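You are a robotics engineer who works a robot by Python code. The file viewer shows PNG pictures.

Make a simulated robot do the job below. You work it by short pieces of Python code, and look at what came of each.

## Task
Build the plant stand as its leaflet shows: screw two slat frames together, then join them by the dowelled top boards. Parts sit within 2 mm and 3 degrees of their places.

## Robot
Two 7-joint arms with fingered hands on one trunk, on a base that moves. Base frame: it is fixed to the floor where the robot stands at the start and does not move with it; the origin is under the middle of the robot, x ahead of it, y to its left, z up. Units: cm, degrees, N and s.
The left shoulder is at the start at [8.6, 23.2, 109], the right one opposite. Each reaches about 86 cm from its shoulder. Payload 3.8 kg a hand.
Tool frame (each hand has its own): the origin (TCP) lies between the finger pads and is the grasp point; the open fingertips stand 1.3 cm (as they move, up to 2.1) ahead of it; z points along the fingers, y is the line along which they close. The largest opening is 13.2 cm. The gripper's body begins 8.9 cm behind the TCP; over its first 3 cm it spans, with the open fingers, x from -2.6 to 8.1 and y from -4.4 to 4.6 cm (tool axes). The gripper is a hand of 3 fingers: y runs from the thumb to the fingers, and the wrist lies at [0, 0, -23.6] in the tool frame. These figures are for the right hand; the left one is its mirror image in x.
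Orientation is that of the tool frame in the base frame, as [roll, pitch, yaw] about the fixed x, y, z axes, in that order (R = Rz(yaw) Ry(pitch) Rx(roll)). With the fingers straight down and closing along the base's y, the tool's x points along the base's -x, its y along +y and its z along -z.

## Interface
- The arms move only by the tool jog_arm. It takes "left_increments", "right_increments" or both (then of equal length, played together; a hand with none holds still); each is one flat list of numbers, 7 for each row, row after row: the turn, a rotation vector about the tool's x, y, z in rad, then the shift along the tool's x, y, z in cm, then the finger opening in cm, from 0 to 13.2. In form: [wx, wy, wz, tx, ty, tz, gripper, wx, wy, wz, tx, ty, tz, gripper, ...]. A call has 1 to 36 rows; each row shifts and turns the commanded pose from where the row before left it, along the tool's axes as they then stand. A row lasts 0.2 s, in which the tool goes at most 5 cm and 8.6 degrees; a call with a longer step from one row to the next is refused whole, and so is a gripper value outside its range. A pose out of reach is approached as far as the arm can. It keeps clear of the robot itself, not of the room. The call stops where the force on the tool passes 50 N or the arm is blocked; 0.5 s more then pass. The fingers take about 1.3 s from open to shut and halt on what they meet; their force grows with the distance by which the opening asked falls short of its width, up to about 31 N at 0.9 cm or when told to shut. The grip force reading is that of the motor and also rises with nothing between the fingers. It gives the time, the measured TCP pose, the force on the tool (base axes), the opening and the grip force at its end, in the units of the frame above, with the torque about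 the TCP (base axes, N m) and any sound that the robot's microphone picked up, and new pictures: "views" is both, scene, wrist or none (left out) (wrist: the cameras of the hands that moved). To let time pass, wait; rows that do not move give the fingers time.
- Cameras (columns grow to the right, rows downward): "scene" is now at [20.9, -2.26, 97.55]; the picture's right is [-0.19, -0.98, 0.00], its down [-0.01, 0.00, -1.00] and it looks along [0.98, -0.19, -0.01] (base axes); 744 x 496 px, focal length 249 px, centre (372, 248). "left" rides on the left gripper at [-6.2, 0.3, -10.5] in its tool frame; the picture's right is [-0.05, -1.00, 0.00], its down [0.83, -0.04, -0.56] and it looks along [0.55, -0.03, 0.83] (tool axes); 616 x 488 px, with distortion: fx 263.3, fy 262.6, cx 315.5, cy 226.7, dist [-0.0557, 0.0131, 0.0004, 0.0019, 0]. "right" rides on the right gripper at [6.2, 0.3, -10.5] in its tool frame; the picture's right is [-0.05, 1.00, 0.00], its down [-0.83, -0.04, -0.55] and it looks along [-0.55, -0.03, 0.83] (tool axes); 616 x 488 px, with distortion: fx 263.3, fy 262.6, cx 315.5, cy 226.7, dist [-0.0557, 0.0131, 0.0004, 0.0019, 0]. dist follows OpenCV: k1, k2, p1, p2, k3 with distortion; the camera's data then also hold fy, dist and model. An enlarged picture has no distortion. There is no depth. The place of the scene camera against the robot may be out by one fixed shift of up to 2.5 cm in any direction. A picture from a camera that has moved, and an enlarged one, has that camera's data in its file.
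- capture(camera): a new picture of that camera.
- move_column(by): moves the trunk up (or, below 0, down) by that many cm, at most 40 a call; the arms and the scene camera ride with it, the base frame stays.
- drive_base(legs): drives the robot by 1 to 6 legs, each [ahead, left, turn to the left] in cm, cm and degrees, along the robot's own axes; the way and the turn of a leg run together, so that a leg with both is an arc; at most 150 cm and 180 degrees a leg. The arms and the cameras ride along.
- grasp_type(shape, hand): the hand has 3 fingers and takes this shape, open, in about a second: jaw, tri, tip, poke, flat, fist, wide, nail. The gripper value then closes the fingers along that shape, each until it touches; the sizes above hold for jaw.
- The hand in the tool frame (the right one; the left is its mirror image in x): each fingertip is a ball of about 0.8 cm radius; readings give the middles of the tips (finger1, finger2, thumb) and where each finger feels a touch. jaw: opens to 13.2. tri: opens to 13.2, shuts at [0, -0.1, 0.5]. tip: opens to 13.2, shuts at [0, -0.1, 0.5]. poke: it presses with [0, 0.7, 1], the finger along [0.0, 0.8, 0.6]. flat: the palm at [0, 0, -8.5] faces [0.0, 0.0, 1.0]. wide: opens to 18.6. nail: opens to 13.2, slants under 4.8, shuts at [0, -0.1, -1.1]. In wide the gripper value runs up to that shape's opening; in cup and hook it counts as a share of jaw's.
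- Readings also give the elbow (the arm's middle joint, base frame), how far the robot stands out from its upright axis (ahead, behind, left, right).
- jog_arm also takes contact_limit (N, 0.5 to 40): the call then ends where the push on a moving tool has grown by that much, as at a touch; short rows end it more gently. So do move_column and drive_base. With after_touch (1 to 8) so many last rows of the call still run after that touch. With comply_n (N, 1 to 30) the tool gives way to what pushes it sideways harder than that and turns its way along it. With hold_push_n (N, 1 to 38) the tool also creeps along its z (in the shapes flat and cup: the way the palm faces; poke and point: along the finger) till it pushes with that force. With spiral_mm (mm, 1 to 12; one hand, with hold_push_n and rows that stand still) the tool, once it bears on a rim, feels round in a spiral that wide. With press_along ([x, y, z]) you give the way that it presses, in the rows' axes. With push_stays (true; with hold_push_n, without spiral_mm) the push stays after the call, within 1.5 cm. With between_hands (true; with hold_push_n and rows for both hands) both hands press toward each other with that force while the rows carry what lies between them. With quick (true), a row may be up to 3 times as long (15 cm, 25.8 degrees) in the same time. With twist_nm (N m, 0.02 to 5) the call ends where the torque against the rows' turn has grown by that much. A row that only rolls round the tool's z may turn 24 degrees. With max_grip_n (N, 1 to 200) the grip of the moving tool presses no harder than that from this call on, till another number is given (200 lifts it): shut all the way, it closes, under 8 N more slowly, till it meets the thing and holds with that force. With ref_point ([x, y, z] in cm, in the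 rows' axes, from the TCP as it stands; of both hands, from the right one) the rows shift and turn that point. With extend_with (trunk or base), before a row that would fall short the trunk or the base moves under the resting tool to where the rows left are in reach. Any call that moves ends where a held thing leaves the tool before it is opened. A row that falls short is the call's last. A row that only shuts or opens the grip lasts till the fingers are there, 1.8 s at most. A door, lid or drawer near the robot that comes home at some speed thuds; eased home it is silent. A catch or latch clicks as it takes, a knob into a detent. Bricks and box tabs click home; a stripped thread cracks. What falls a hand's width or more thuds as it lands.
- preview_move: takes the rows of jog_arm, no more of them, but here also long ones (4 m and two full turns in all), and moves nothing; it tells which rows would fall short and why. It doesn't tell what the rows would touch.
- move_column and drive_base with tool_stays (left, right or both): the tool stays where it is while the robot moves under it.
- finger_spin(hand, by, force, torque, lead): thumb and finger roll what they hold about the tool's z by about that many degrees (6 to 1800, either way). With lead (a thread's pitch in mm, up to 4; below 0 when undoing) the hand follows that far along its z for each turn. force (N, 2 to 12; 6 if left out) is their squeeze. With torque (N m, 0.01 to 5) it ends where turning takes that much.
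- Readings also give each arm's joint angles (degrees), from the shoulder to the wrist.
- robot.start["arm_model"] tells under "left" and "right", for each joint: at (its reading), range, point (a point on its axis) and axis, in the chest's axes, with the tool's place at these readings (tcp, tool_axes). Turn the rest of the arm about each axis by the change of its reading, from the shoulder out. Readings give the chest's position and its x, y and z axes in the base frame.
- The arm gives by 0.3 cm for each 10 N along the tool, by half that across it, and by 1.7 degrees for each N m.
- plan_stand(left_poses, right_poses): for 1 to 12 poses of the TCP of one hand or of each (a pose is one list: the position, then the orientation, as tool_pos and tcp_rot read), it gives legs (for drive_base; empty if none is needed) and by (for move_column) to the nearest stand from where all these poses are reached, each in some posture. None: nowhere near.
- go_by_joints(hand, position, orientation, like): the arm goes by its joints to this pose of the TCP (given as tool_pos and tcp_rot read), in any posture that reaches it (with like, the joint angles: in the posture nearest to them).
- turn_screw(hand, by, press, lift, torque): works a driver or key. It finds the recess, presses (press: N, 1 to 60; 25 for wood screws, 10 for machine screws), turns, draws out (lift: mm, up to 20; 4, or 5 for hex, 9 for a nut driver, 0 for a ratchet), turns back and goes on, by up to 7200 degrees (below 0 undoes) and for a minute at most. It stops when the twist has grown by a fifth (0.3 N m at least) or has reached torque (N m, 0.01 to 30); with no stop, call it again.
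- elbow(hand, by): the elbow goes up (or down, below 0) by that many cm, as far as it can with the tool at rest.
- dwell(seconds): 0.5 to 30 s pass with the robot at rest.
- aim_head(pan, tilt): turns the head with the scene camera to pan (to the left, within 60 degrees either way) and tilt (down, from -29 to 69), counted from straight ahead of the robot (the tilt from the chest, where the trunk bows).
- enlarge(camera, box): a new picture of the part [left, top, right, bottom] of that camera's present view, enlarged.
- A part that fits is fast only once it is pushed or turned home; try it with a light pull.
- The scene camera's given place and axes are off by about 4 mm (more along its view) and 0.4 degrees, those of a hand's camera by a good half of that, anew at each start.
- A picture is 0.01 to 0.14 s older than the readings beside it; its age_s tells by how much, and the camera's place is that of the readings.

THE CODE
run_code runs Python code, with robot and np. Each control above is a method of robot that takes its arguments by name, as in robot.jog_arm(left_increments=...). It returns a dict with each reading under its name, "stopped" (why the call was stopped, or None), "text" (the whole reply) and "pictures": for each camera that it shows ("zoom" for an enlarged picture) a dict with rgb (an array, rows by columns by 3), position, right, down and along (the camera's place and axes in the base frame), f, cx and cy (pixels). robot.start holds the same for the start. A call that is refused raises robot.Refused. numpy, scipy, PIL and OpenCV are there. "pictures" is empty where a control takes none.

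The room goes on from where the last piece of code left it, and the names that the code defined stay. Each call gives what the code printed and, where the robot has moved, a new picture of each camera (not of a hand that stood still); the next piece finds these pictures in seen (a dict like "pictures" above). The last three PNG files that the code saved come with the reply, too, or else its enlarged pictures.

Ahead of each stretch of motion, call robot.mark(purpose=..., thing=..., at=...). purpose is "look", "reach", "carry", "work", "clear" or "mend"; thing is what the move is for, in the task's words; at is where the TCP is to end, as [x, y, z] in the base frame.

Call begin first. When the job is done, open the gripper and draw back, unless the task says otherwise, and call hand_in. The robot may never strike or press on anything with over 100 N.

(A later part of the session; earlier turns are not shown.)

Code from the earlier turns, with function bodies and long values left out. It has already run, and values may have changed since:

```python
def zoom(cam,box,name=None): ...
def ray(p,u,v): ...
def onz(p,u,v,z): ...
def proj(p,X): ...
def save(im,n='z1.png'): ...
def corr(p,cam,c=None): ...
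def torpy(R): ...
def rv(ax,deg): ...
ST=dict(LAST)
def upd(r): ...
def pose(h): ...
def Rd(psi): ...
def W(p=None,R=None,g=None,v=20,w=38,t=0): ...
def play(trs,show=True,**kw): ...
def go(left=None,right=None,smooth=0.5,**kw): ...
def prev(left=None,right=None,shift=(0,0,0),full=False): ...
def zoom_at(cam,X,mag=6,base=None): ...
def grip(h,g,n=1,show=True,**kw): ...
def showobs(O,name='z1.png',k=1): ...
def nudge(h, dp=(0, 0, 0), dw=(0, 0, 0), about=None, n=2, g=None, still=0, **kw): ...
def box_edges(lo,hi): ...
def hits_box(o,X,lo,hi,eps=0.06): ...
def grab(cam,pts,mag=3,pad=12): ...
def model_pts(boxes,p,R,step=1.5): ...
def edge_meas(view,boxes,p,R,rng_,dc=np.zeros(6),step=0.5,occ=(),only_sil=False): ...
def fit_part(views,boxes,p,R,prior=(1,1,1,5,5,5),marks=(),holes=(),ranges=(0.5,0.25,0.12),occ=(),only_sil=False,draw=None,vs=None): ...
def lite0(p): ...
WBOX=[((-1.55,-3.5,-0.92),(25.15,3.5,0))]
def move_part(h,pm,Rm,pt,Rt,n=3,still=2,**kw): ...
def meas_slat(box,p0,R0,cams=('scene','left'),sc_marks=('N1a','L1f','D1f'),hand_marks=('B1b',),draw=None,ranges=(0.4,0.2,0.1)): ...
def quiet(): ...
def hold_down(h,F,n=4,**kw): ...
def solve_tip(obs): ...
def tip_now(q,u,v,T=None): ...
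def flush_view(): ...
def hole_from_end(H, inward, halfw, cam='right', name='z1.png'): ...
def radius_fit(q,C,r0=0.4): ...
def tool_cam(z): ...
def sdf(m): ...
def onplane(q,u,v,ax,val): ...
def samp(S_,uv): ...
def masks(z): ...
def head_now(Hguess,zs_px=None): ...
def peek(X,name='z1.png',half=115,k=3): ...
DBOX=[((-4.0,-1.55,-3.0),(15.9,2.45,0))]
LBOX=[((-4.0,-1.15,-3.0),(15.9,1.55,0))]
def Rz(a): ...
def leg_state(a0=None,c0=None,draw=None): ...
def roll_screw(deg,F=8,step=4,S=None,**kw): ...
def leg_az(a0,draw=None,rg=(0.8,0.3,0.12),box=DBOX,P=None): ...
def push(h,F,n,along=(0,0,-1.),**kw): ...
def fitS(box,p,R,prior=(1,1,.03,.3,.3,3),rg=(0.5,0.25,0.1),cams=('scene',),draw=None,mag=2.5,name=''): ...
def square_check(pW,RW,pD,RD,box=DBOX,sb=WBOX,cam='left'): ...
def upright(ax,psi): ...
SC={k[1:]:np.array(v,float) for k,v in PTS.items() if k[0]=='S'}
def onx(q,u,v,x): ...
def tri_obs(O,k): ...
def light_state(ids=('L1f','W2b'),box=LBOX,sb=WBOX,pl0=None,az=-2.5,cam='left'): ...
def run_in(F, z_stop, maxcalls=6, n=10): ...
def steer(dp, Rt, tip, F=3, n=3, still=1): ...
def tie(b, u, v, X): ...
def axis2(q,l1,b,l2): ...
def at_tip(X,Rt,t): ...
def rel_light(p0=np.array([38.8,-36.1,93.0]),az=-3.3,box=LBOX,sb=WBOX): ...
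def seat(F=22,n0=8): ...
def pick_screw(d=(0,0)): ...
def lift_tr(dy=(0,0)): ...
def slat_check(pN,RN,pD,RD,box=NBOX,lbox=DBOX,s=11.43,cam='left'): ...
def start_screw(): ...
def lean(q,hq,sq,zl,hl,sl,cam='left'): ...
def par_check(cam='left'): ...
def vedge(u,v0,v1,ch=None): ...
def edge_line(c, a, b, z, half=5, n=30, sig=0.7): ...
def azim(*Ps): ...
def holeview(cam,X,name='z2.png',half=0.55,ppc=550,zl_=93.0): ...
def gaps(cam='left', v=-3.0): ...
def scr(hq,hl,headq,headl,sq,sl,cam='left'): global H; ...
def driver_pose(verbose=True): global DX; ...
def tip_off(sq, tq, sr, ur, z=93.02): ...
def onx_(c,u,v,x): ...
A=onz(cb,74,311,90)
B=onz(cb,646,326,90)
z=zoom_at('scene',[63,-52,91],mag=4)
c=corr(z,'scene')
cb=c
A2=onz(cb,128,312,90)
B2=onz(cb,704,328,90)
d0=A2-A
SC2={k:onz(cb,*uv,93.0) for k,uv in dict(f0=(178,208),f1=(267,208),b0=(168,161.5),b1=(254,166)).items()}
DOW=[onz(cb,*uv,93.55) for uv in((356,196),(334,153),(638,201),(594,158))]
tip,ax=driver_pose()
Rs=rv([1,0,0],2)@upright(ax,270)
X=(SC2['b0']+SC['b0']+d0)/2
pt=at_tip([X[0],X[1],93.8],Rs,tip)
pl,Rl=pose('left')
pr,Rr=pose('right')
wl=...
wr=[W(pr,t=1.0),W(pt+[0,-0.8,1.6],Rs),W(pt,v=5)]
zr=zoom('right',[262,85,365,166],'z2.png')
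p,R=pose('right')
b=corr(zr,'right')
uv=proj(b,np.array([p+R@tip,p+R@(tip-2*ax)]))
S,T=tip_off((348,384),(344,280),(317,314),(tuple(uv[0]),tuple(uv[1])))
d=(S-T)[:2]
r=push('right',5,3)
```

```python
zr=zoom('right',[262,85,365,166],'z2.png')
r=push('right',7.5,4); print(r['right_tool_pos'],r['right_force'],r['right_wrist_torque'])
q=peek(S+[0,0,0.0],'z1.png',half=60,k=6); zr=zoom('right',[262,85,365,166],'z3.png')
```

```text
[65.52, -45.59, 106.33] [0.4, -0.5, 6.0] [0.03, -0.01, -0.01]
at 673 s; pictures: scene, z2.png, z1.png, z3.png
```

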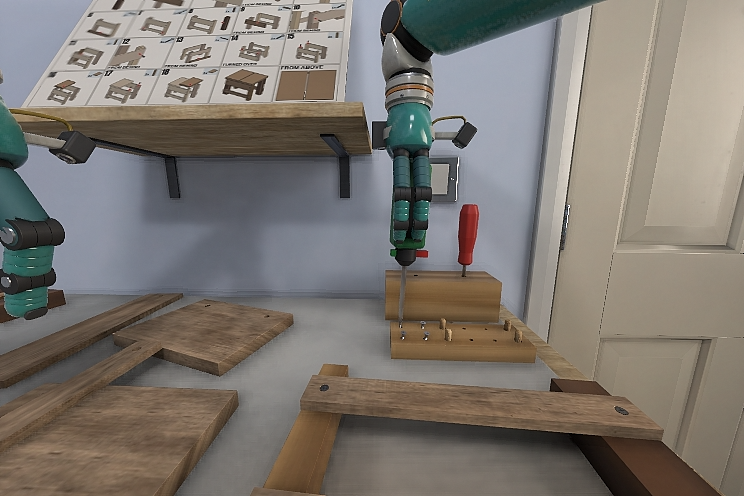

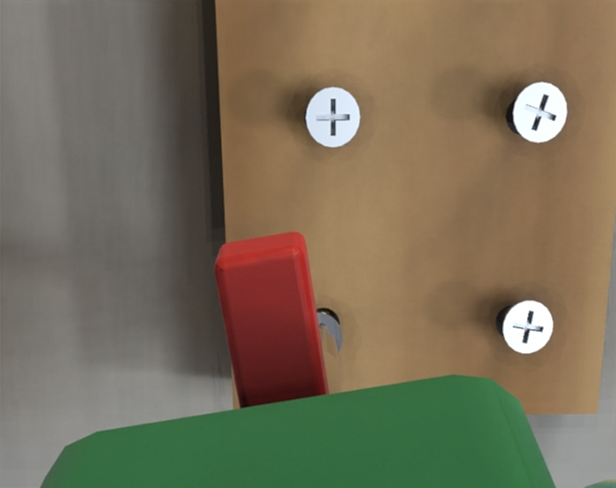

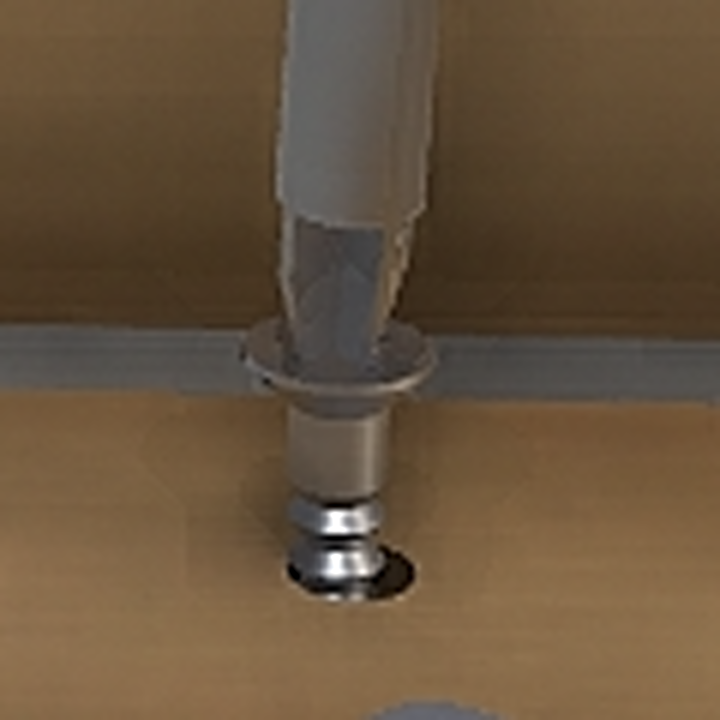

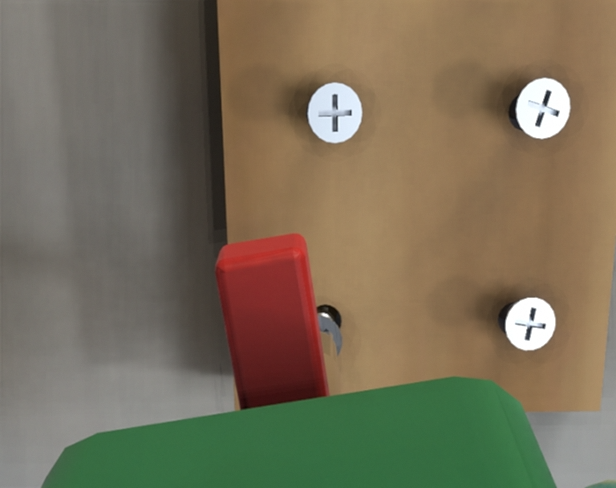

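```python
robot.mark(purpose='carry',thing='screw',at=[45,-49,113])
r=play({'right':lift_tr((0,-0.06))})
p,R=pose('right'); q=peek(p+R@(tip+[0,0,1.0]),'z1.png',half=115)
```

```text
t=675.0 stopped=None
 right pos [65.56, -45.68, 110.43] rot [179.6, 0.1, -90.4] F [0.4, 0.0, -3.1] T [0.03, 0.01, -0.01] w 3.74 gf 31.1 q [109.4, 22.2, -73.0, 35.4, -82.5, 101.5, 37.5] elb [40.7, -60.87, 127.87]
  right joints allow a turn about the tool's z of: [130.0, -210.0]
  right_touch: [[1.16, 2.08, 0.52], [-1.2, 2.27, 0.61], [0.11, -1.98, 0.35]]
  right err [ 0.04 -0.03 -0.3 ] 0.17 deg
at 675 s; pictures: scene, right, z1.png
```

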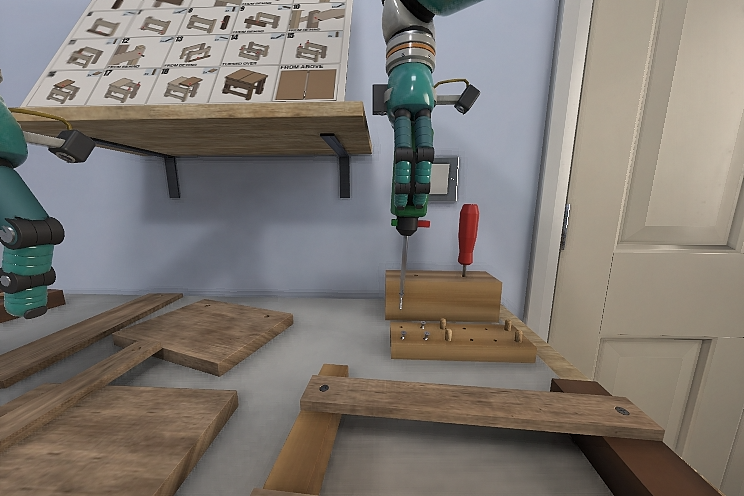

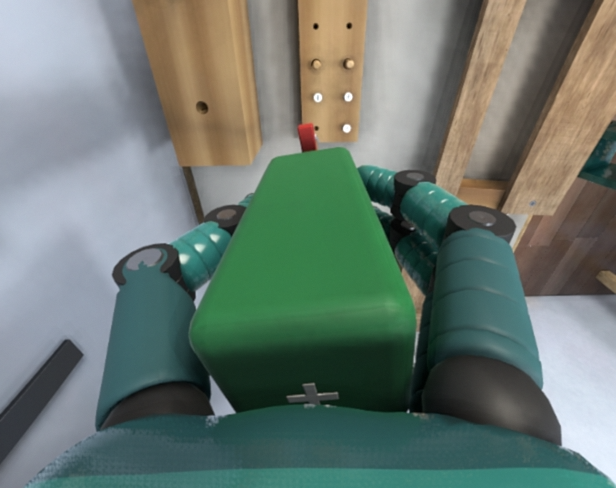

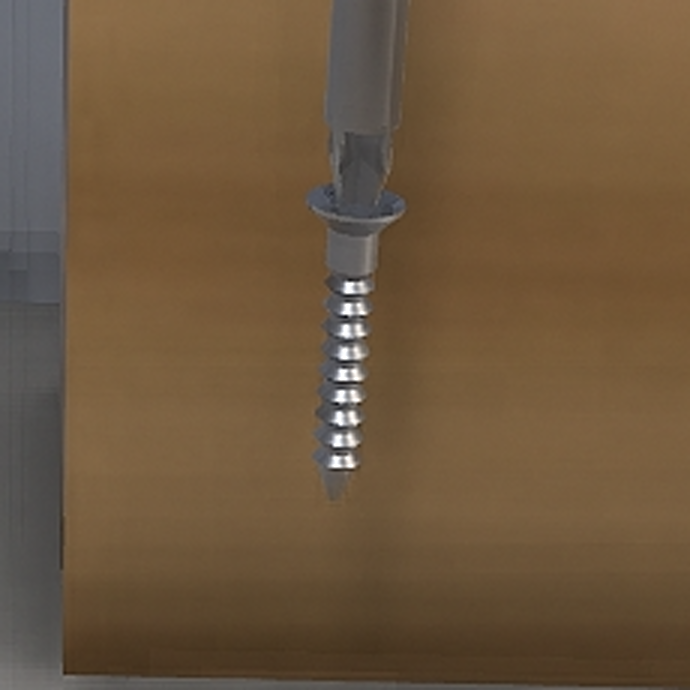

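```python
p,R=pose('right'); tip,ax=driver_pose(); Ru=upright(ax,270)
r=go(right=[W(p+[-5,-1.5,1.5]),W([46,-52,113],Ru)])
robot.mark(purpose='reach',thing='dark leg',at=[50,21,103])
r=upd(robot.drive_base(legs=[[1.0,34.0,0]])); print(r['text'][:1500])
r=upd(robot.aim_head(pan=30,tilt=28))
```

```text
driver shift [ 0.386  0.166 -2.071 -0.284 -2.356 -5.876] tip [-0.455 -0.037 13.559] axis deg [-2.183 -0.439] rms 0.81
t=677.7 stopped=None
 right pos [46.02, -51.95, 113.28] rot [179.6, -2.5, -89.8] F [0.4, 0.8, -2.4] T [-0.01, 0.02, 0.02] w 3.72 gf 31.0 q [107.9, 55.3, -69.0, 104.9, -68.2, 100.3, 75.4] elb [36.24, -78.63, 131.67]
  right joints allow a turn about the tool's z of: [100.0, -250.0]
  right_touch: [[1.15, 2.07, 0.52], [-1.2, 2.3, 0.58], [-0.02, -2.05, 0.3]]
  right err [0.02 0.05 0.28] 0.37 deg
time_s: 681.1
left_tool_pos: [49.94, 20.58, 102.92]
left_tcp_rot: [-179.6, -0.1, 172.0]
left_force: [0.5, 0.1, 0.1]
left_wrist_torque: [0.0, -0.01, 0.01]
left_grip_width: 5.57
left_grasp_force: 0.0
left_shape: jaw
left_fingertips: [[-1.26, 3.53, 0.45], [1.18, 3.59, 0.45], [-0.04, -3.75, 0.37]]
left_joint angles: [71.4, 72.3, -46.7, 109.0, -85.1, 101.9, -45.5]
left_elbow: [30.12, 42.15, 120.33]
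right_tool_pos: [46.81, -17.99, 113.2]
right_tcp_rot: [179.6, -2.7, -89.8]
right_force: [0.3, 1.1, -3.0]
right_wrist_torque: [-0.04, 0.0, 0.03]
right_grip_width: 3.72
right_grasp_force: 30.5
right_shape: jaw
right_fingertips: [[1.27, 2.61, 0.57], [-1.24, 2.76, 0.58], [0.0, -2.54, 0.26]]
right_touch: [[1.07, 2.07, 0.54], [-1.21, 2.35, 0.5], [-0.01, -1.97, 0.28]]
right_joint angles: [107.9, 55.3, -69.0, 105.1, -68.2, 100.2, 75.5]
right_elbow: [37.01, -44.98, 131.44]
trunk travel left (down, up): [-48.3, -0.1]
robot x, y, heading: [8.36, -7.58, 0.0]
stands out: [51.0, 28.0, 56.5, 43.6]
chest position: [5.98, -7.22, 118.42]
chest axes: [[0.9933, 0.0025, -0.1151], [-0.0025, 1.0, -0.0005], [0.1151, 0.0008, 0.9934]]
head pan, tilt: [-0.1, 10.1]
at 682 s; pictures: scene, right, left, 1735_zoom.png
```

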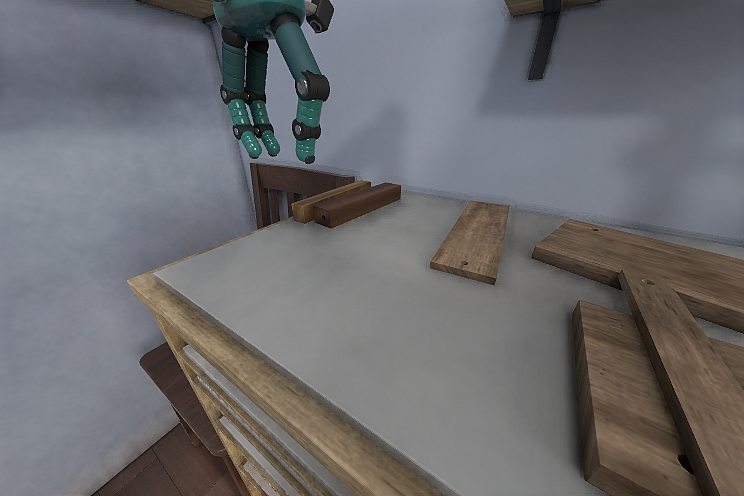

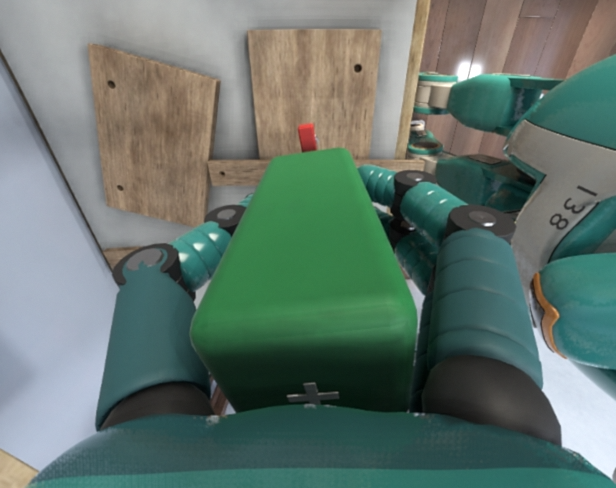

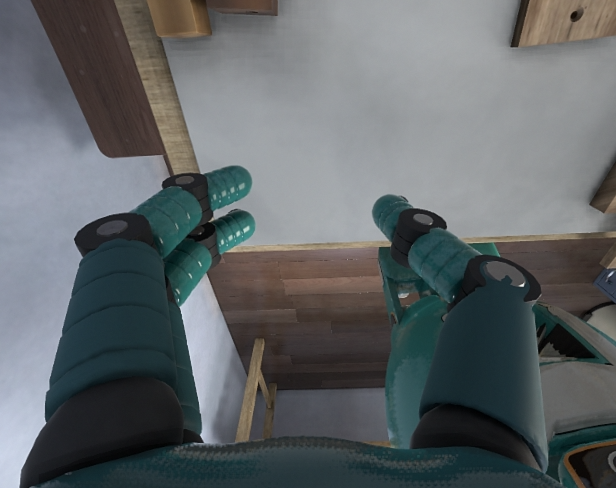

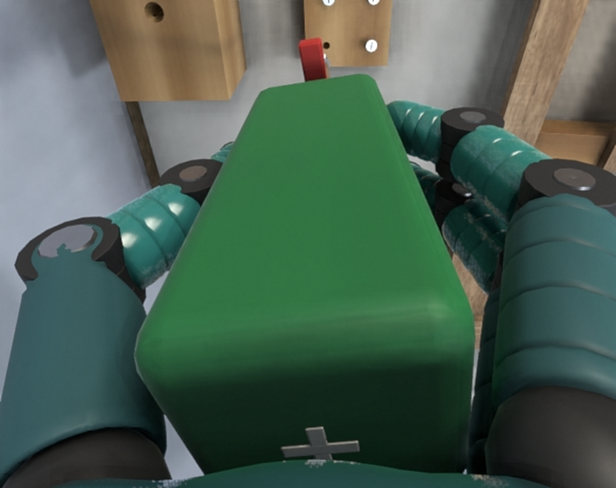

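```python
pD2,RD2=fitS(DBOX,[62.76,23.33,93.0],Rz(-8.2),name='DB',cams=('scene','left'),draw='z1.png',prior=(1,1,.03,.2,.2,3),mag=4)
pL2,RL2=fitS(LBOX,[74.0,28.2,93.0],Rz(177.5),name='LB',cams=('scene','left'),prior=(1,1,.03,.2,.2,3),mag=4)
pW2,RW2=fitS(WBOX,[57.0,2.0,90.92],Rz(1.5),name='W1',cams=('scene','left'),prior=(1,1,.03,.2,.2,3),mag=4)
z=zoom_at('scene',[68,25,92],mag=5); save(z['rgb'],'z2.png')
for s in(2,4,6,8): 
    a=pD2+RD2@[s,2.45,0]; e=RL2.T@(a-pL2); print(s,a.round(2),'gap to LB',e[1]-1.55)
c=corr(robot.capture(camera='scene')['pictures']['scene'],'scene'); print('mat corner',onz(c,154,273,90),onz(c,280,223,90),onz(c,450,489,90))
```

```text
fit n [158, 28] mad [0.014, 0.004] sd [0.049 0.044 0.023 0.153 0.074 0.126] view corr [[0.0, -0.01, -0.0, 0.01, 0.0, 0.0], [-0.07, 0.04, 0.02, -0.03, -0.03, -0.04]]
DB [62.753 23.577 92.973] [-0.049 -0.032 -8.571]
fit n [117, 31] mad [0.014, 0.012] sd [0.06  0.053 0.023 0.175 0.086 0.171] view corr [[0.0, -0.01, -0.0, 0.01, 0.0, -0.0], [-0.01, 0.05, -0.02, -0.03, 0.02, -0.01]]
LB [73.891 28.331 92.967] [ -0.168  -0.104 177.49 ]
fit n [150, 25] mad [0.003, 0.006] sd [0.04  0.02  0.022 0.162 0.053 0.044] view corr [[0.0, -0.0, 0.0, 0.0, 0.0, -0.0], [-0.04, 0.07, 0.08, -0.08, -0.06, 0.02]]
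W1 [56.872  1.973 90.914] [0.017 0.045 1.649]
2 [65.1  25.7  92.97] gap to LB 1.4616473638201313
4 [67.07 25.4  92.97] gap to LB 1.6728031968002959
6 [69.05 25.11 92.97] gap to LB 1.883959029780465
8 [71.03 24.81 92.98] gap to LB 2.095114862760634
mat corner [38.495 31.974 90.   ] [56.032 31.295 90.   ] [36.849 -1.821 90.   ]
at 682 s; pictures: z1.png, z2.png
```

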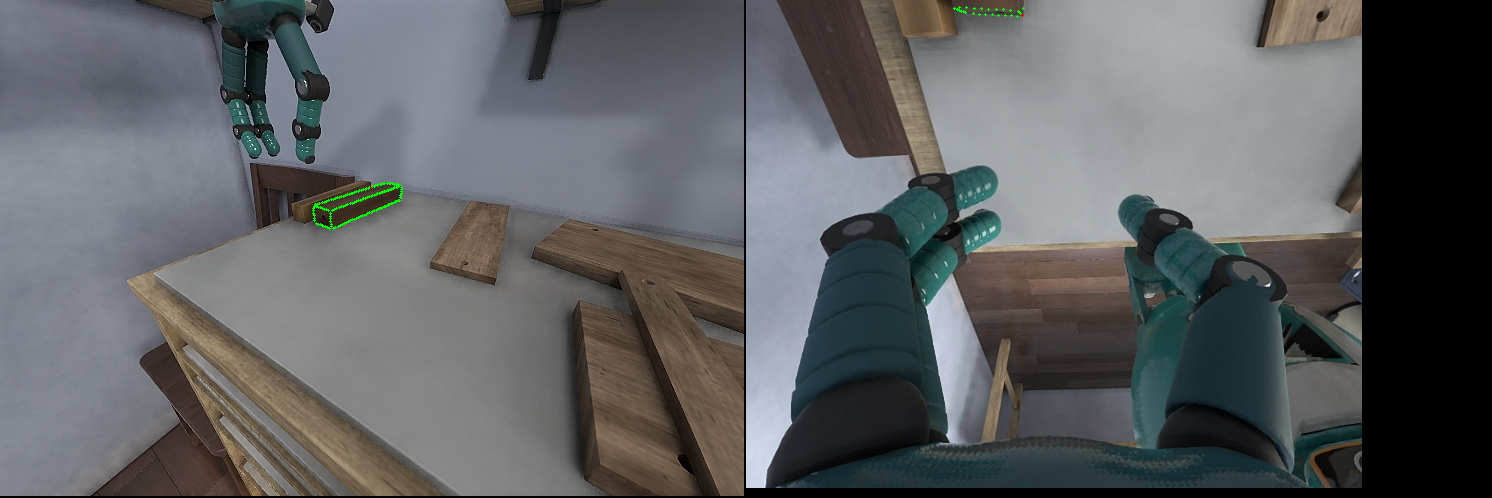

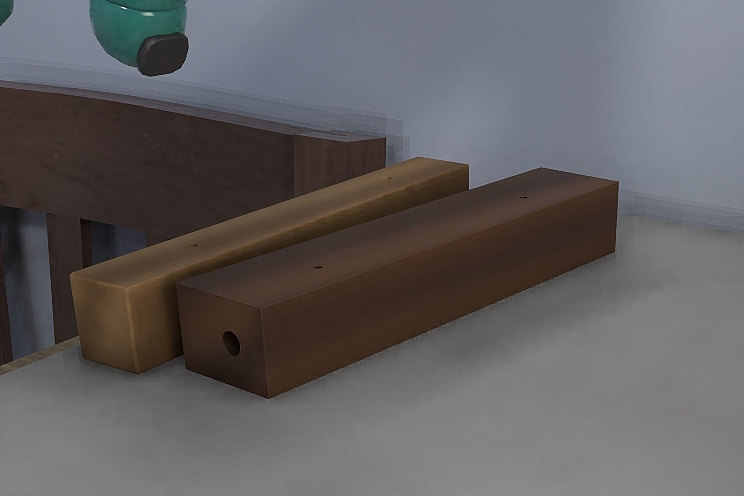

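```python
c=corr(robot.capture(camera='left')['pictures']['left'],'left'); p,R=pose('left')
def in_tool(c,uv,xpl,h='left'):
    p,R=pose(h); o,d=ray(c,*uv); o=R.T@(o-p); d=R.T@d; return (o+d*(xpl-o[0])/d[0]).round(2)
print('finger knuckle1',in_tool(c,(184,180),-2.1),'knuckle2',in_tool(c,(109,225),-2.3),'thumb k1',in_tool(c,(423,219),-0.95),'thumb k2',in_tool(c,(503,274),-1.15))
print(ST['left_fingertips'])
z=zoom_at('scene',p+[0,0,3],mag=3); save(z['rgb'],'z1.png'); cz=corr(z,'scene')
```

```text
finger knuckle1 [-2.1   4.73 -1.83] knuckle2 [-2.3   5.24 -5.07] thumb k1 [-0.95 -4.12 -1.89] thumb k2 [-1.15 -5.32 -5.05]
[[-1.26, 3.53, 0.45], [1.18, 3.59, 0.45], [-0.04, -3.75, 0.37]]
at 682 s; pictures: z1.png
```

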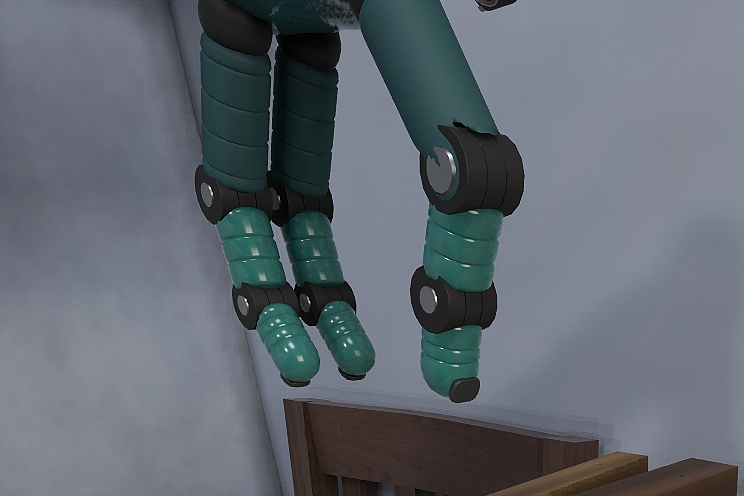

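```python
RG=Rd(180-8.57); vD=RD2[:,1].copy(); vD[2]=0
CD=pD2+RD2@[5.95,0.45,0]; pg=CD-0.68*vD; pg[2]=95.3; print(pg)
robot.mark(purpose='reach',thing='dark leg',at=[float(pg[0]),float(pg[1]),92.2])
r=go(left=[W(pg+[-3,0,2.5],RG,5.6),W(pg,v=10)])
pD2,RD2=fitS(DBOX,pD2,RD2,name='DB',cams=('left',),draw='z1.png',prior=(1,1,.02,.1,.1,3))
pL2,RL2=fitS(LBOX,pL2,RL2,name='LB',cams=('left',),prior=(1,1,.02,.1,.1,3))
p,R=pose('left'); print([ (RD2.T@(p+R@np.array(t)-pD2)).round(2) for t in r['left_fingertips']])
```

```text
[68.602 22.463 95.3  ]
t=685.4 stopped=None
 left pos [68.45, 22.65, 95.59] rot [179.9, 0.3, 171.5] F [0.8, 0.9, -0.1] T [-0.01, -0.02, 0.0] w 5.57 gf 0.1 q [81.4, 45.3, -57.4, 50.1, -100.6, 94.3, -78.8] elb [39.44, 29.67, 117.39]
  left joints allow a turn about the tool's z of: [90.0, -250.0]
  right_touch: [[1.12, 2.07, 0.4], [-1.17, 2.33, 0.63], [-0.03, -2.04, 0.33]]
  left err [-0.152  0.187  0.29 ] 0.32 deg
fit n [78] mad [0.002] sd [0.108 0.097 0.02  0.099 0.095 0.128] view corr [[-0.0, 0.01, -0.01, -0.04, -0.01, -0.0]]
DB [62.84  23.434 92.973] [-0.052 -0.053 -8.327]
fit n [99] mad [0.009] sd [0.12  0.097 0.02  0.094 0.096 0.138] view corr [[-0.0, 0.09, -0.14, -0.05, 0.08, 0.05]]
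LB [73.878 28.274 92.959] [ -0.252  -0.069 177.474]
[array([6.94, 3.56, 2.18]), array([4.5 , 3.63, 2.17]), array([ 5.7 , -3.71,  2.23])]
at 685 s; pictures: scene, left, z1.png
```

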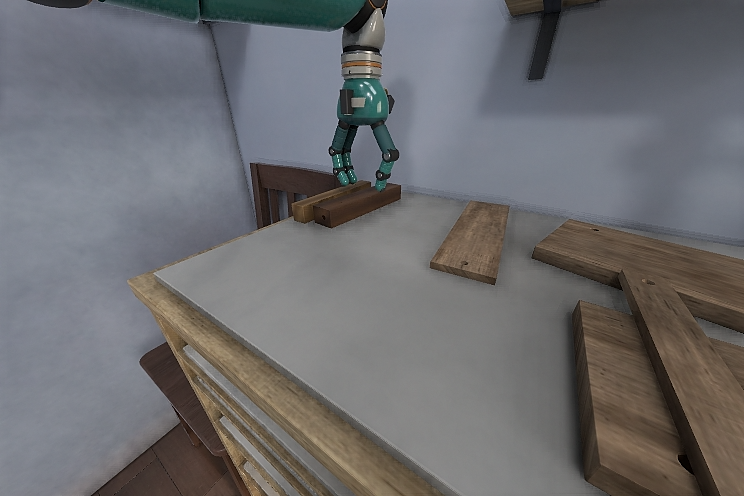

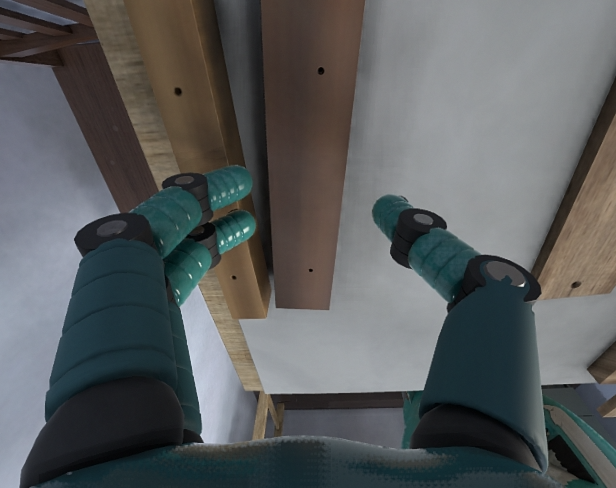

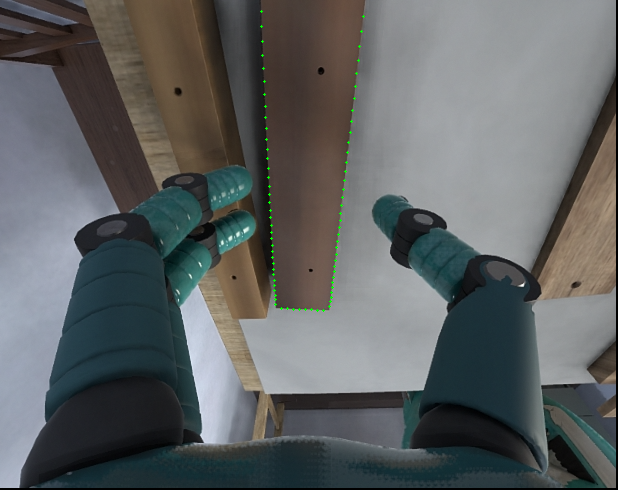

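```python
p,R=pose('left'); uD=RD2[:,0]; vD=RD2[:,1]
def P_(du,dv,dz): return p+du*uD+dv*vD+[0,0,dz]
tr=[(p,R,5.6),(P_(.2,-.3,-1.0),R,5.6),(P_(.22,-.33,-1.8),R,5.6),(P_(.22,-.4,-2.25),R,5.6),(P_(.22,-.65,-2.6),R,5.2),(P_(.22,-.85,-3.0),R,4.8),(P_(.22,-.95,-3.35),R,4.4),(P_(.22,-.95,-3.35),R,0),(P_(.22,-.95,-3.35),R,0)]
r=play({'left':tr},max_grip_n=25); print(r['left_fingertips'])
pD2,RD2=fitS(DBOX,pD2-1.3*vD,RD2,name='DB',cams=('left',),draw='z1.png',prior=(1,1,.1,1,1,3))
p,R=pose('left'); inh=(R.T@(pD2-p),R.T@RD2); print(inh[0],torpy(inh[1]))
pL2,RL2=fitS(LBOX,pL2,RL2,name='LB',cams=('left',),prior=(1,1,.02,.1,.1,3))
```

```text
t=688.2 stopped=None
 left pos [68.5, 21.69, 92.15] rot [179.9, 0.3, 171.5] F [-0.4, -0.4, -0.9] T [0.0, 0.01, -0.01] w 3.41 gf 24.8 q [78.9, 43.5, -58.3, 50.2, -101.4, 91.1, -77.7] elb [39.61, 29.14, 115.64]
  left joints allow a turn about the tool's z of: [90.0, -250.0]
  left_touch: [[-1.1, 1.96, 0.51], [1.21, 2.09, 0.49], [0.01, -1.85, 0.39]]
  right_touch: [[1.05, 2.07, 0.45], [-1.18, 2.35, 0.6], [0.01, -2.02, 0.34]]
  left err [-0.03   0.012 -0.091] 0.00 deg
[[-1.19, 2.52, 0.54], [1.19, 2.59, 0.51], [0.04, -2.49, 0.36]]
fit n [67] mad [0.002] sd [0.114 0.096 0.07  0.627 0.244 0.128] view corr [[0.0, 0.01, -0.01, -0.01, -0.01, -0.01]]
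DB [62.575 22.347 92.957] [-0.622 -0.219 -9.431]
[ 5.952 -0.224 -0.838] [ 179.273   -0.079 -179.068]
fit n [77] mad [0.01] sd [0.135 0.096 0.02  0.095 0.098 0.153] view corr [[0.0, 0.1, -0.14, -0.05, 0.07, 0.05]]
LB [73.857 28.461 92.951] [ -0.338  -0.038 177.434]
at 688 s; pictures: scene, left, z1.png
```

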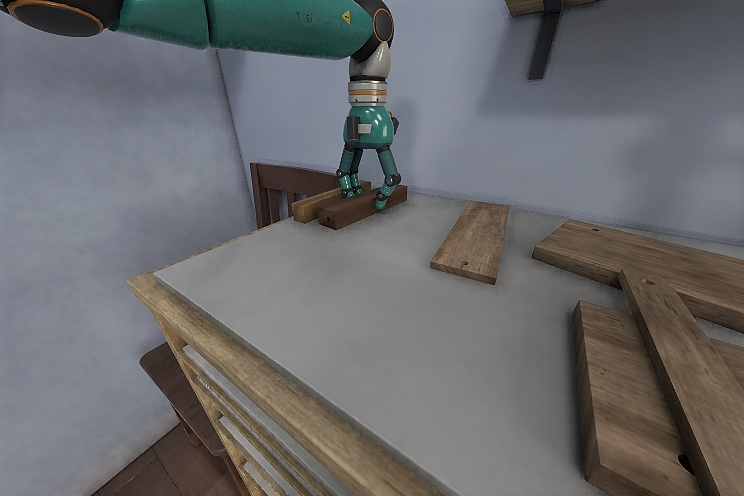

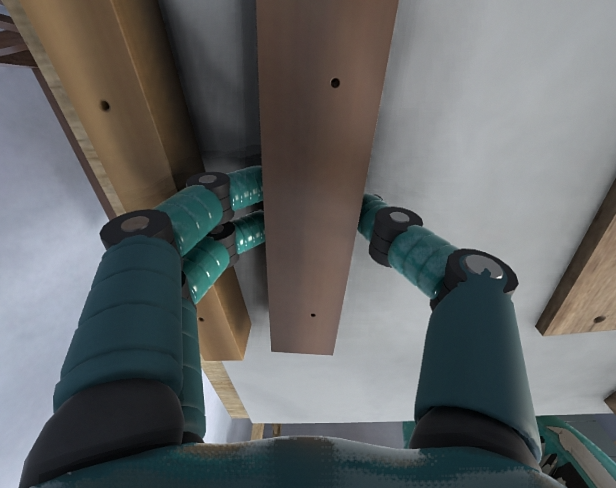

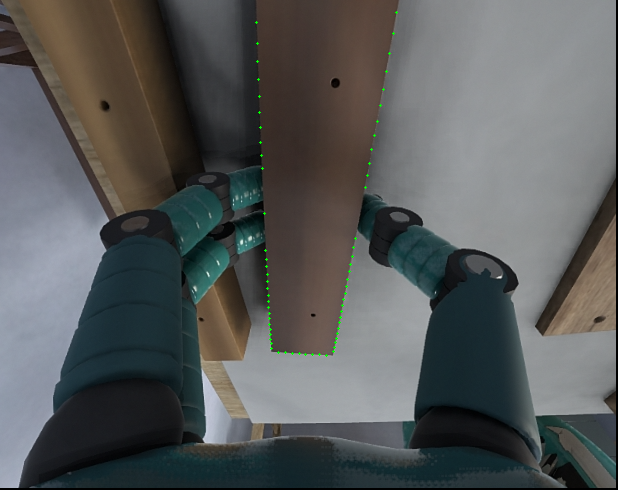

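```python
def carry_pose(h,p_obj,az_obj,p_tgt,az_tgt):
    p,R=pose(h); Q=Rz(az_tgt-az_obj); d=p-p_obj; t=np.array(p_tgt,float); out=t+Q@d; out[2]=p[2]; return out,Q@R
pt,Rt=carry_pose('left',pD2,-9.43,[38.85,-1.5,93],-4.0); print(pt,torpy(Rt))
robot.mark(purpose='carry',thing='dark leg',at=pt.round(1).tolist())
p,R=pose('left')
r=go(left=[W(p+[-0.5,-0.6,2.5],t=0.4),W([58,14,96.5]),W(pt+[0,0.5,3],Rt),W(pt+[0,0,0.35],v=7)])
p,R=pose('left'); pD2,RD2=fitS(DBOX,p+R@inh[0],R@inh[1],name='DB',cams=('scene',),draw='z1.png',prior=(1,1,.3,1,1,3))
```

```text
[44.81  -1.594 92.15 ] [179.9    0.3  176.93]
t=692.3 stopped=None
 left pos [44.87, -1.72, 92.71] rot [-179.9, 0.0, 176.7] F [0.6, 0.2, -1.4] T [0.01, 0.0, -0.01] w 3.43 gf 25.3 q [76.3, 39.3, -63.1, 112.5, -99.7, 96.9, -7.5] elb [39.8, 27.65, 113.24]
  left joints allow a turn about the tool's z of: [160.0, -180.0]
  left_touch: [[-1.04, 2.0, 0.44], [1.17, 2.09, 0.52], [0.02, -1.89, 0.36]]
  right_touch: [[1.06, 2.11, 0.53], [-1.18, 2.28, 0.66], [0.03, -1.98, 0.35]]
  left err [ 0.06  -0.126  0.21 ] 0.43 deg
fit n [77] mad [0.007] sd [0.028 0.017 0.042 0.547 0.155 0.051] view corr [[0.0, -0.0, -0.0, -0.0, -0.0, 0.0]]
DB [38.697 -1.56  93.505] [-1.097 -0.285 -4.303]
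at 692 s; pictures: scene, left, z1.png
```

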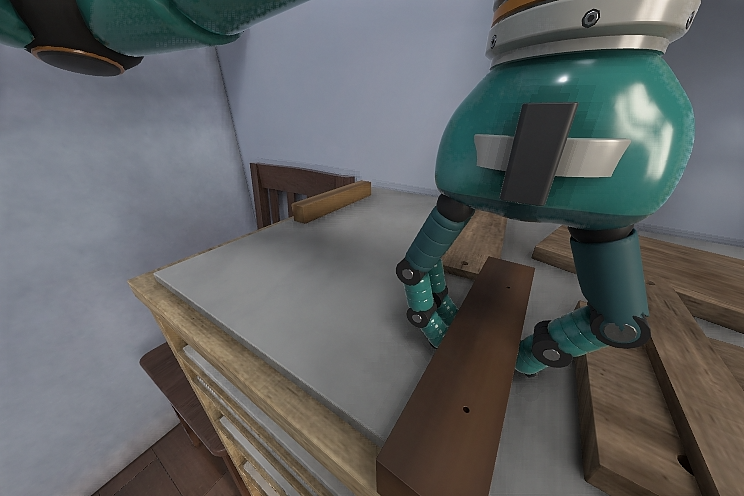

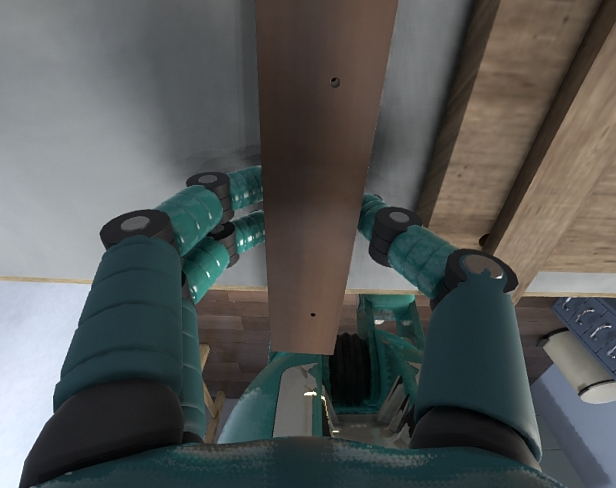

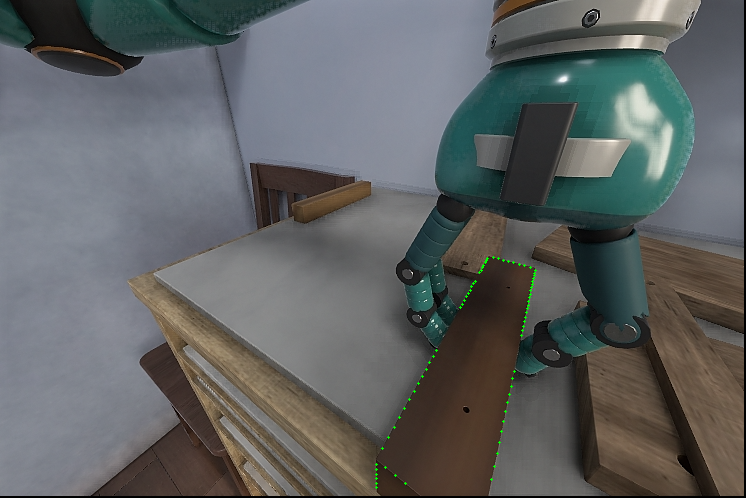

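```python
p,R=pose('left')
r=play({'left':[(p,R,0),(p+[0.12,0.03,-0.35],R,0),(p+[0.14,0.04,-0.58],R,0)]},show=False); print(r['left_force'],r['left_tool_pos'])
pL2=np.array([73.88,28.33,93.0]); RL2=Rz(177.47)
CL=pL2+RL2@[5.95,0.2,0]; pg=CL.copy(); pg[2]=95.3; RG=Rd(177.47); print(pg)
robot.mark(purpose='reach',thing='light leg',at=[float(pg[0]),float(pg[1]),92.2])
p,R=pose('left')
r=grip('left',5.2,show=False)
r=go(left=[W(p+[0,0,3.2],t=0.4),W([56,16,97.5],g=4.6),W(pg+[-3,-1.5,2],RG),W(pg,v=10)])
pD2,RD2=fitS(DBOX,pD2-[0,0,.5],Rz(-4.3),name='DB',cams=('scene',),prior=(1,1,.03,.2,.2,3))
pL2,RL2=fitS(LBOX,pL2,RL2,name='LB',cams=('left',),draw='z1.png',prior=(1,1,.02,.1,.1,3))
p,R=pose('left'); print([ (RL2.T@(p+R@np.array(t)-pL2)).round(2) for t in r['left_fingertips']])
```

```text
[0.1, 0.5, -0.9] [44.95, -1.62, 92.13]
[67.927 28.393 95.3  ]
t=698.5 stopped=None
 left pos [67.96, 28.64, 95.54] rot [179.9, 0.4, 177.6] F [0.0, 0.4, -0.2] T [-0.01, -0.01, 0.02] w 4.66 gf 0.0 q [80.4, 50.7, -59.1, 48.5, -97.9, 92.8, -79.2] elb [37.81, 32.65, 117.82]
  left joints allow a turn about the tool's z of: [90.0, -250.0]
  right_touch: [[1.06, 2.01, 0.54], [-1.18, 2.32, 0.58], [-0.03, -2.1, 0.28]]
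  left err [0.033 0.247 0.24 ] 0.43 deg
fit n [92] mad [0.008] sd [0.026 0.017 0.023 0.19  0.097 0.048] view corr [[-0.0, -0.01, -0.0, 0.0, -0.0, 0.0]]
DB [38.821 -1.574 92.982] [-0.02  -0.133 -4.261]
fit n [75] mad [0.008] sd [0.116 0.094 0.02  0.1   0.097 0.129] view corr [[-0.0, 0.02, -0.03, -0.01, -0.0, -0.0]]
LB [73.964 28.277 92.998] [  0.      0.008 177.617]
[array([ 4.8 , -3.24,  2.11]), array([ 7.28, -3.17,  1.97]), array([5.99, 3.12, 2.05])]
at 698 s; pictures: scene, left, z1.png
```

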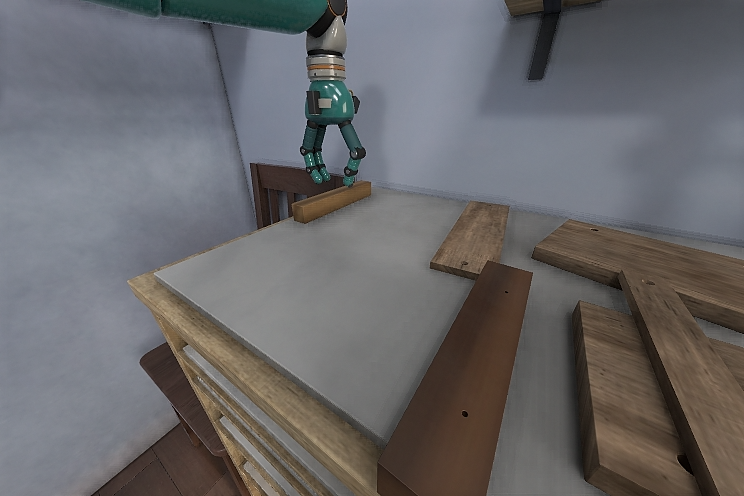

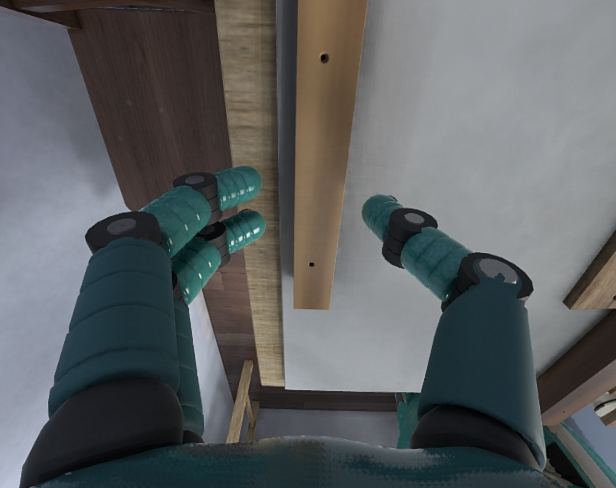

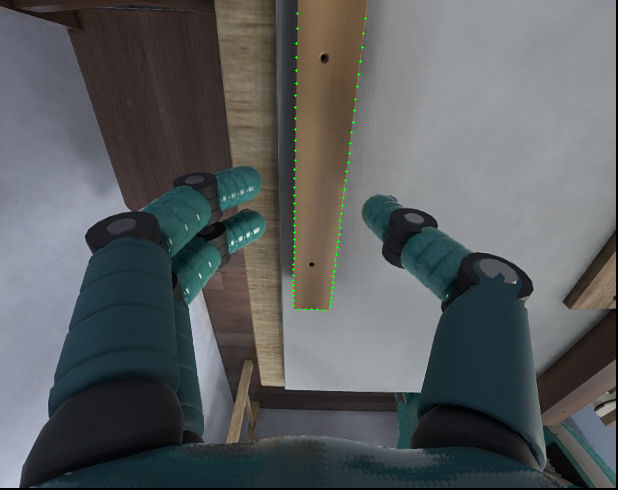

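```python
p,R=pose('left'); v_=RL2[:,1]
tr=[(p,R,4.6),(p+.2*v_+[0,0,-1.2],R,4.6),(p+.22*v_+[0,0,-2.5],R,4.2),(p+.22*v_+[0,0,-3.3],R,3.6),(p+.22*v_+[0,0,-3.3],R,0),(p+.22*v_+[0,0,-3.3],R,0)]
r=play({'left':tr}); print(r['left_fingertips'])
pL2,RL2=fitS(LBOX,pL2,RL2,name='LB',cams=('left',),draw='z1.png',prior=(1,1,.05,.5,.3,3))
p,R=pose('left'); inh=(R.T@(pL2-p),R.T@RL2); print(inh[0],torpy(inh[1]))
c=corr(zoom('left',[250,40,400,330]),'left'); save(c['rgb'],'z2.png')
azF=-4.26; pLt=pD2+Rz(azF)@[0,23.55,0]; print(pLt)
pt,Rt=carry_pose('left',pL2,torpy(RL2)[2],pLt,azF); print(pt,torpy(Rt))
wl=[W(p+[-0.5,-0.5,2.5],t=0.4),W([60,24,96],Rz(60)@R,w=42),W([53,22,96],Rz(120)@R,w=42),W(pt+[0.3,0,2.0],Rt,w=42),W(pt+[0,0,0.35],v=6)]
r_=prev(left=wl)
```

```text
t=700.6 stopped=None
 left pos [67.87, 28.14, 92.24] rot [179.9, 0.4, 177.6] F [-0.2, -0.3, -1.4] T [-0.01, -0.03, 0.01] w 2.61 gf 24.9 q [77.7, 49.4, -59.7, 48.4, -98.4, 89.5, -78.9] elb [38.03, 32.49, 116.19]
  left joints allow a turn about the tool's z of: [90.0, -250.0]
  left_touch: [[-1.09, 1.27, 0.52], [1.18, 1.41, 0.34], [0.04, -1.36, 0.29]]
  right_touch: [[1.1, 2.1, 0.53], [-1.22, 2.27, 0.59], [0.0, -2.11, 0.33]]
  left err [-0.081 -0.28  -0.   ] 0.00 deg
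[[-1.23, 1.77, 0.49], [1.2, 1.95, 0.31], [0.06, -2.01, 0.29]]
fit n [65] mad [0.006] sd [0.127 0.092 0.045 0.482 0.22  0.128] view corr [[-0.0, -0.03, 0.04, -0.02, -0.01, -0.01]]
LB [73.925 28.084 93.013] [  0.181   0.17  176.307]
[-6.057  0.199 -0.73 ] [-179.71     0.228    1.293]
[40.571 21.91  92.982]
[46.625 21.795 92.24 ] [179.9     0.4    -2.967]
every row is in reach
left fingertips at the last pose, as now bent (base frame): [[45.4, 20.2, 92.2], [47.8, 20.0, 92.3], [46.8, 23.9, 92.4]]
at 701 s; pictures: scene, left, z1.png, z2.png
```

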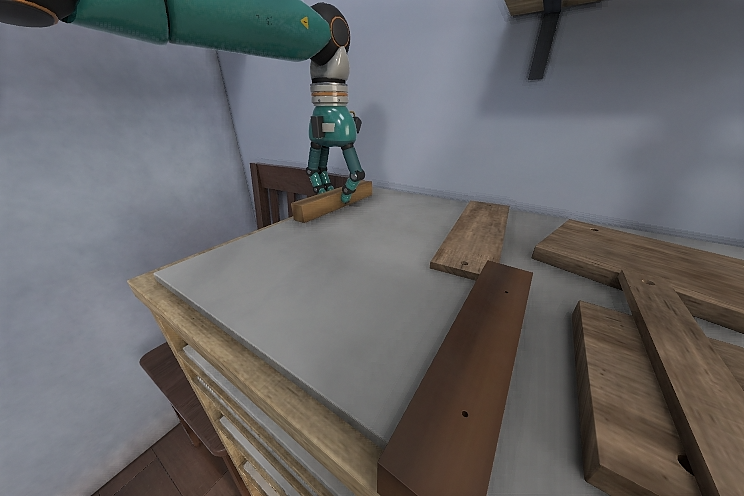

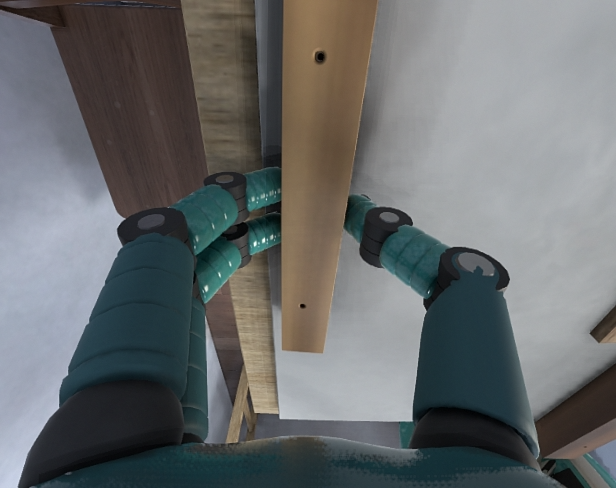

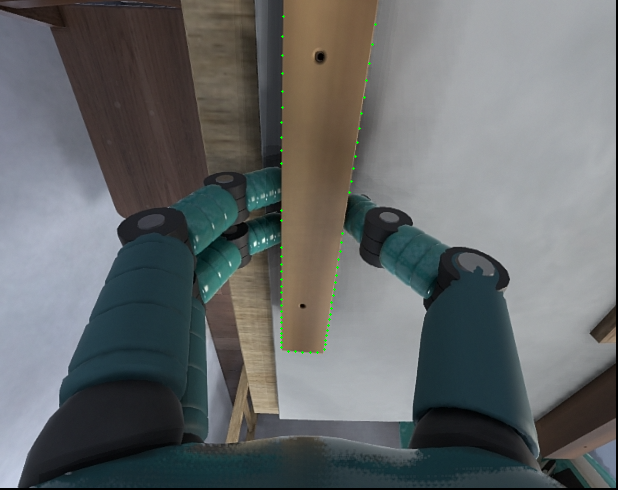

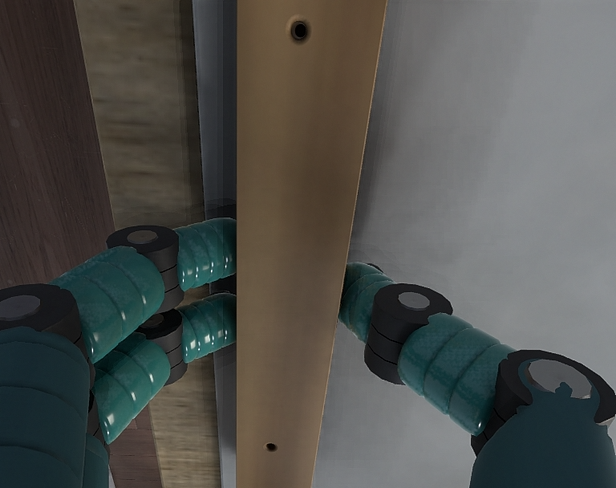

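```python
robot.mark(purpose='carry',thing='light leg',at=pt.round(1).tolist())
r=go(left=wl)
p,R=pose('left'); pL2,RL2=fitS(LBOX,p+R@inh[0],R@inh[1],name='LB',cams=('scene',),draw='z1.png',prior=(1,1,.3,1,1,3))
print('by hand',p+R@inh[0],torpy(R@inh[1]),'target',pLt)
z=zoom_at('scene',pL2,mag=6); save(z['rgb'],'z2.png'); cz=corr(z,'scene'); print(proj(cz,pL2))
z=zoom_at('scene',pD2,mag=6); save(z['rgb'],'z3.png'); cd=corr(z,'scene'); print(proj(cd,pD2))
```

```text
t=707.2 stopped=None
 left pos [46.72, 21.96, 92.66] rot [179.9, 0.6, -3.0] F [0.2, -0.9, -1.0] T [0.0, 0.01, -0.03] w 2.55 gf 25.2 q [57.7, 74.3, -49.7, 116.5, -94.4, 91.0, 140.5] elb [26.92, 44.11, 115.92]
  left joints allow a turn about the tool's z of: [310.0, -30.0]
  left_touch: [[-1.2, 1.17, 0.57], [1.19, 1.29, 0.41], [0.03, -1.42, 0.27]]
  right_touch: [[1.12, 2.17, 0.49], [-1.23, 2.35, 0.62], [0.08, -2.19, 0.24]]
  left err [0.095 0.165 0.07 ] 0.20 deg
fit n [115] mad [0.015] sd [0.026 0.078 0.048 0.43  0.174 0.288] view corr [[0.0, -0.0, -0.0, -0.0, -0.0, 0.0]]
LB [40.537 22.752 93.278] [ 0.89  -0.254 -5.651]
by hand [40.669 22.079 93.454] [ 0.177  0.37  -4.293] target [40.571 21.91  92.982]
[[372.135 247.936]]
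[[371.795 248.305]]
at 707 s; pictures: scene, left, z1.png, z2.png, z3.png
```

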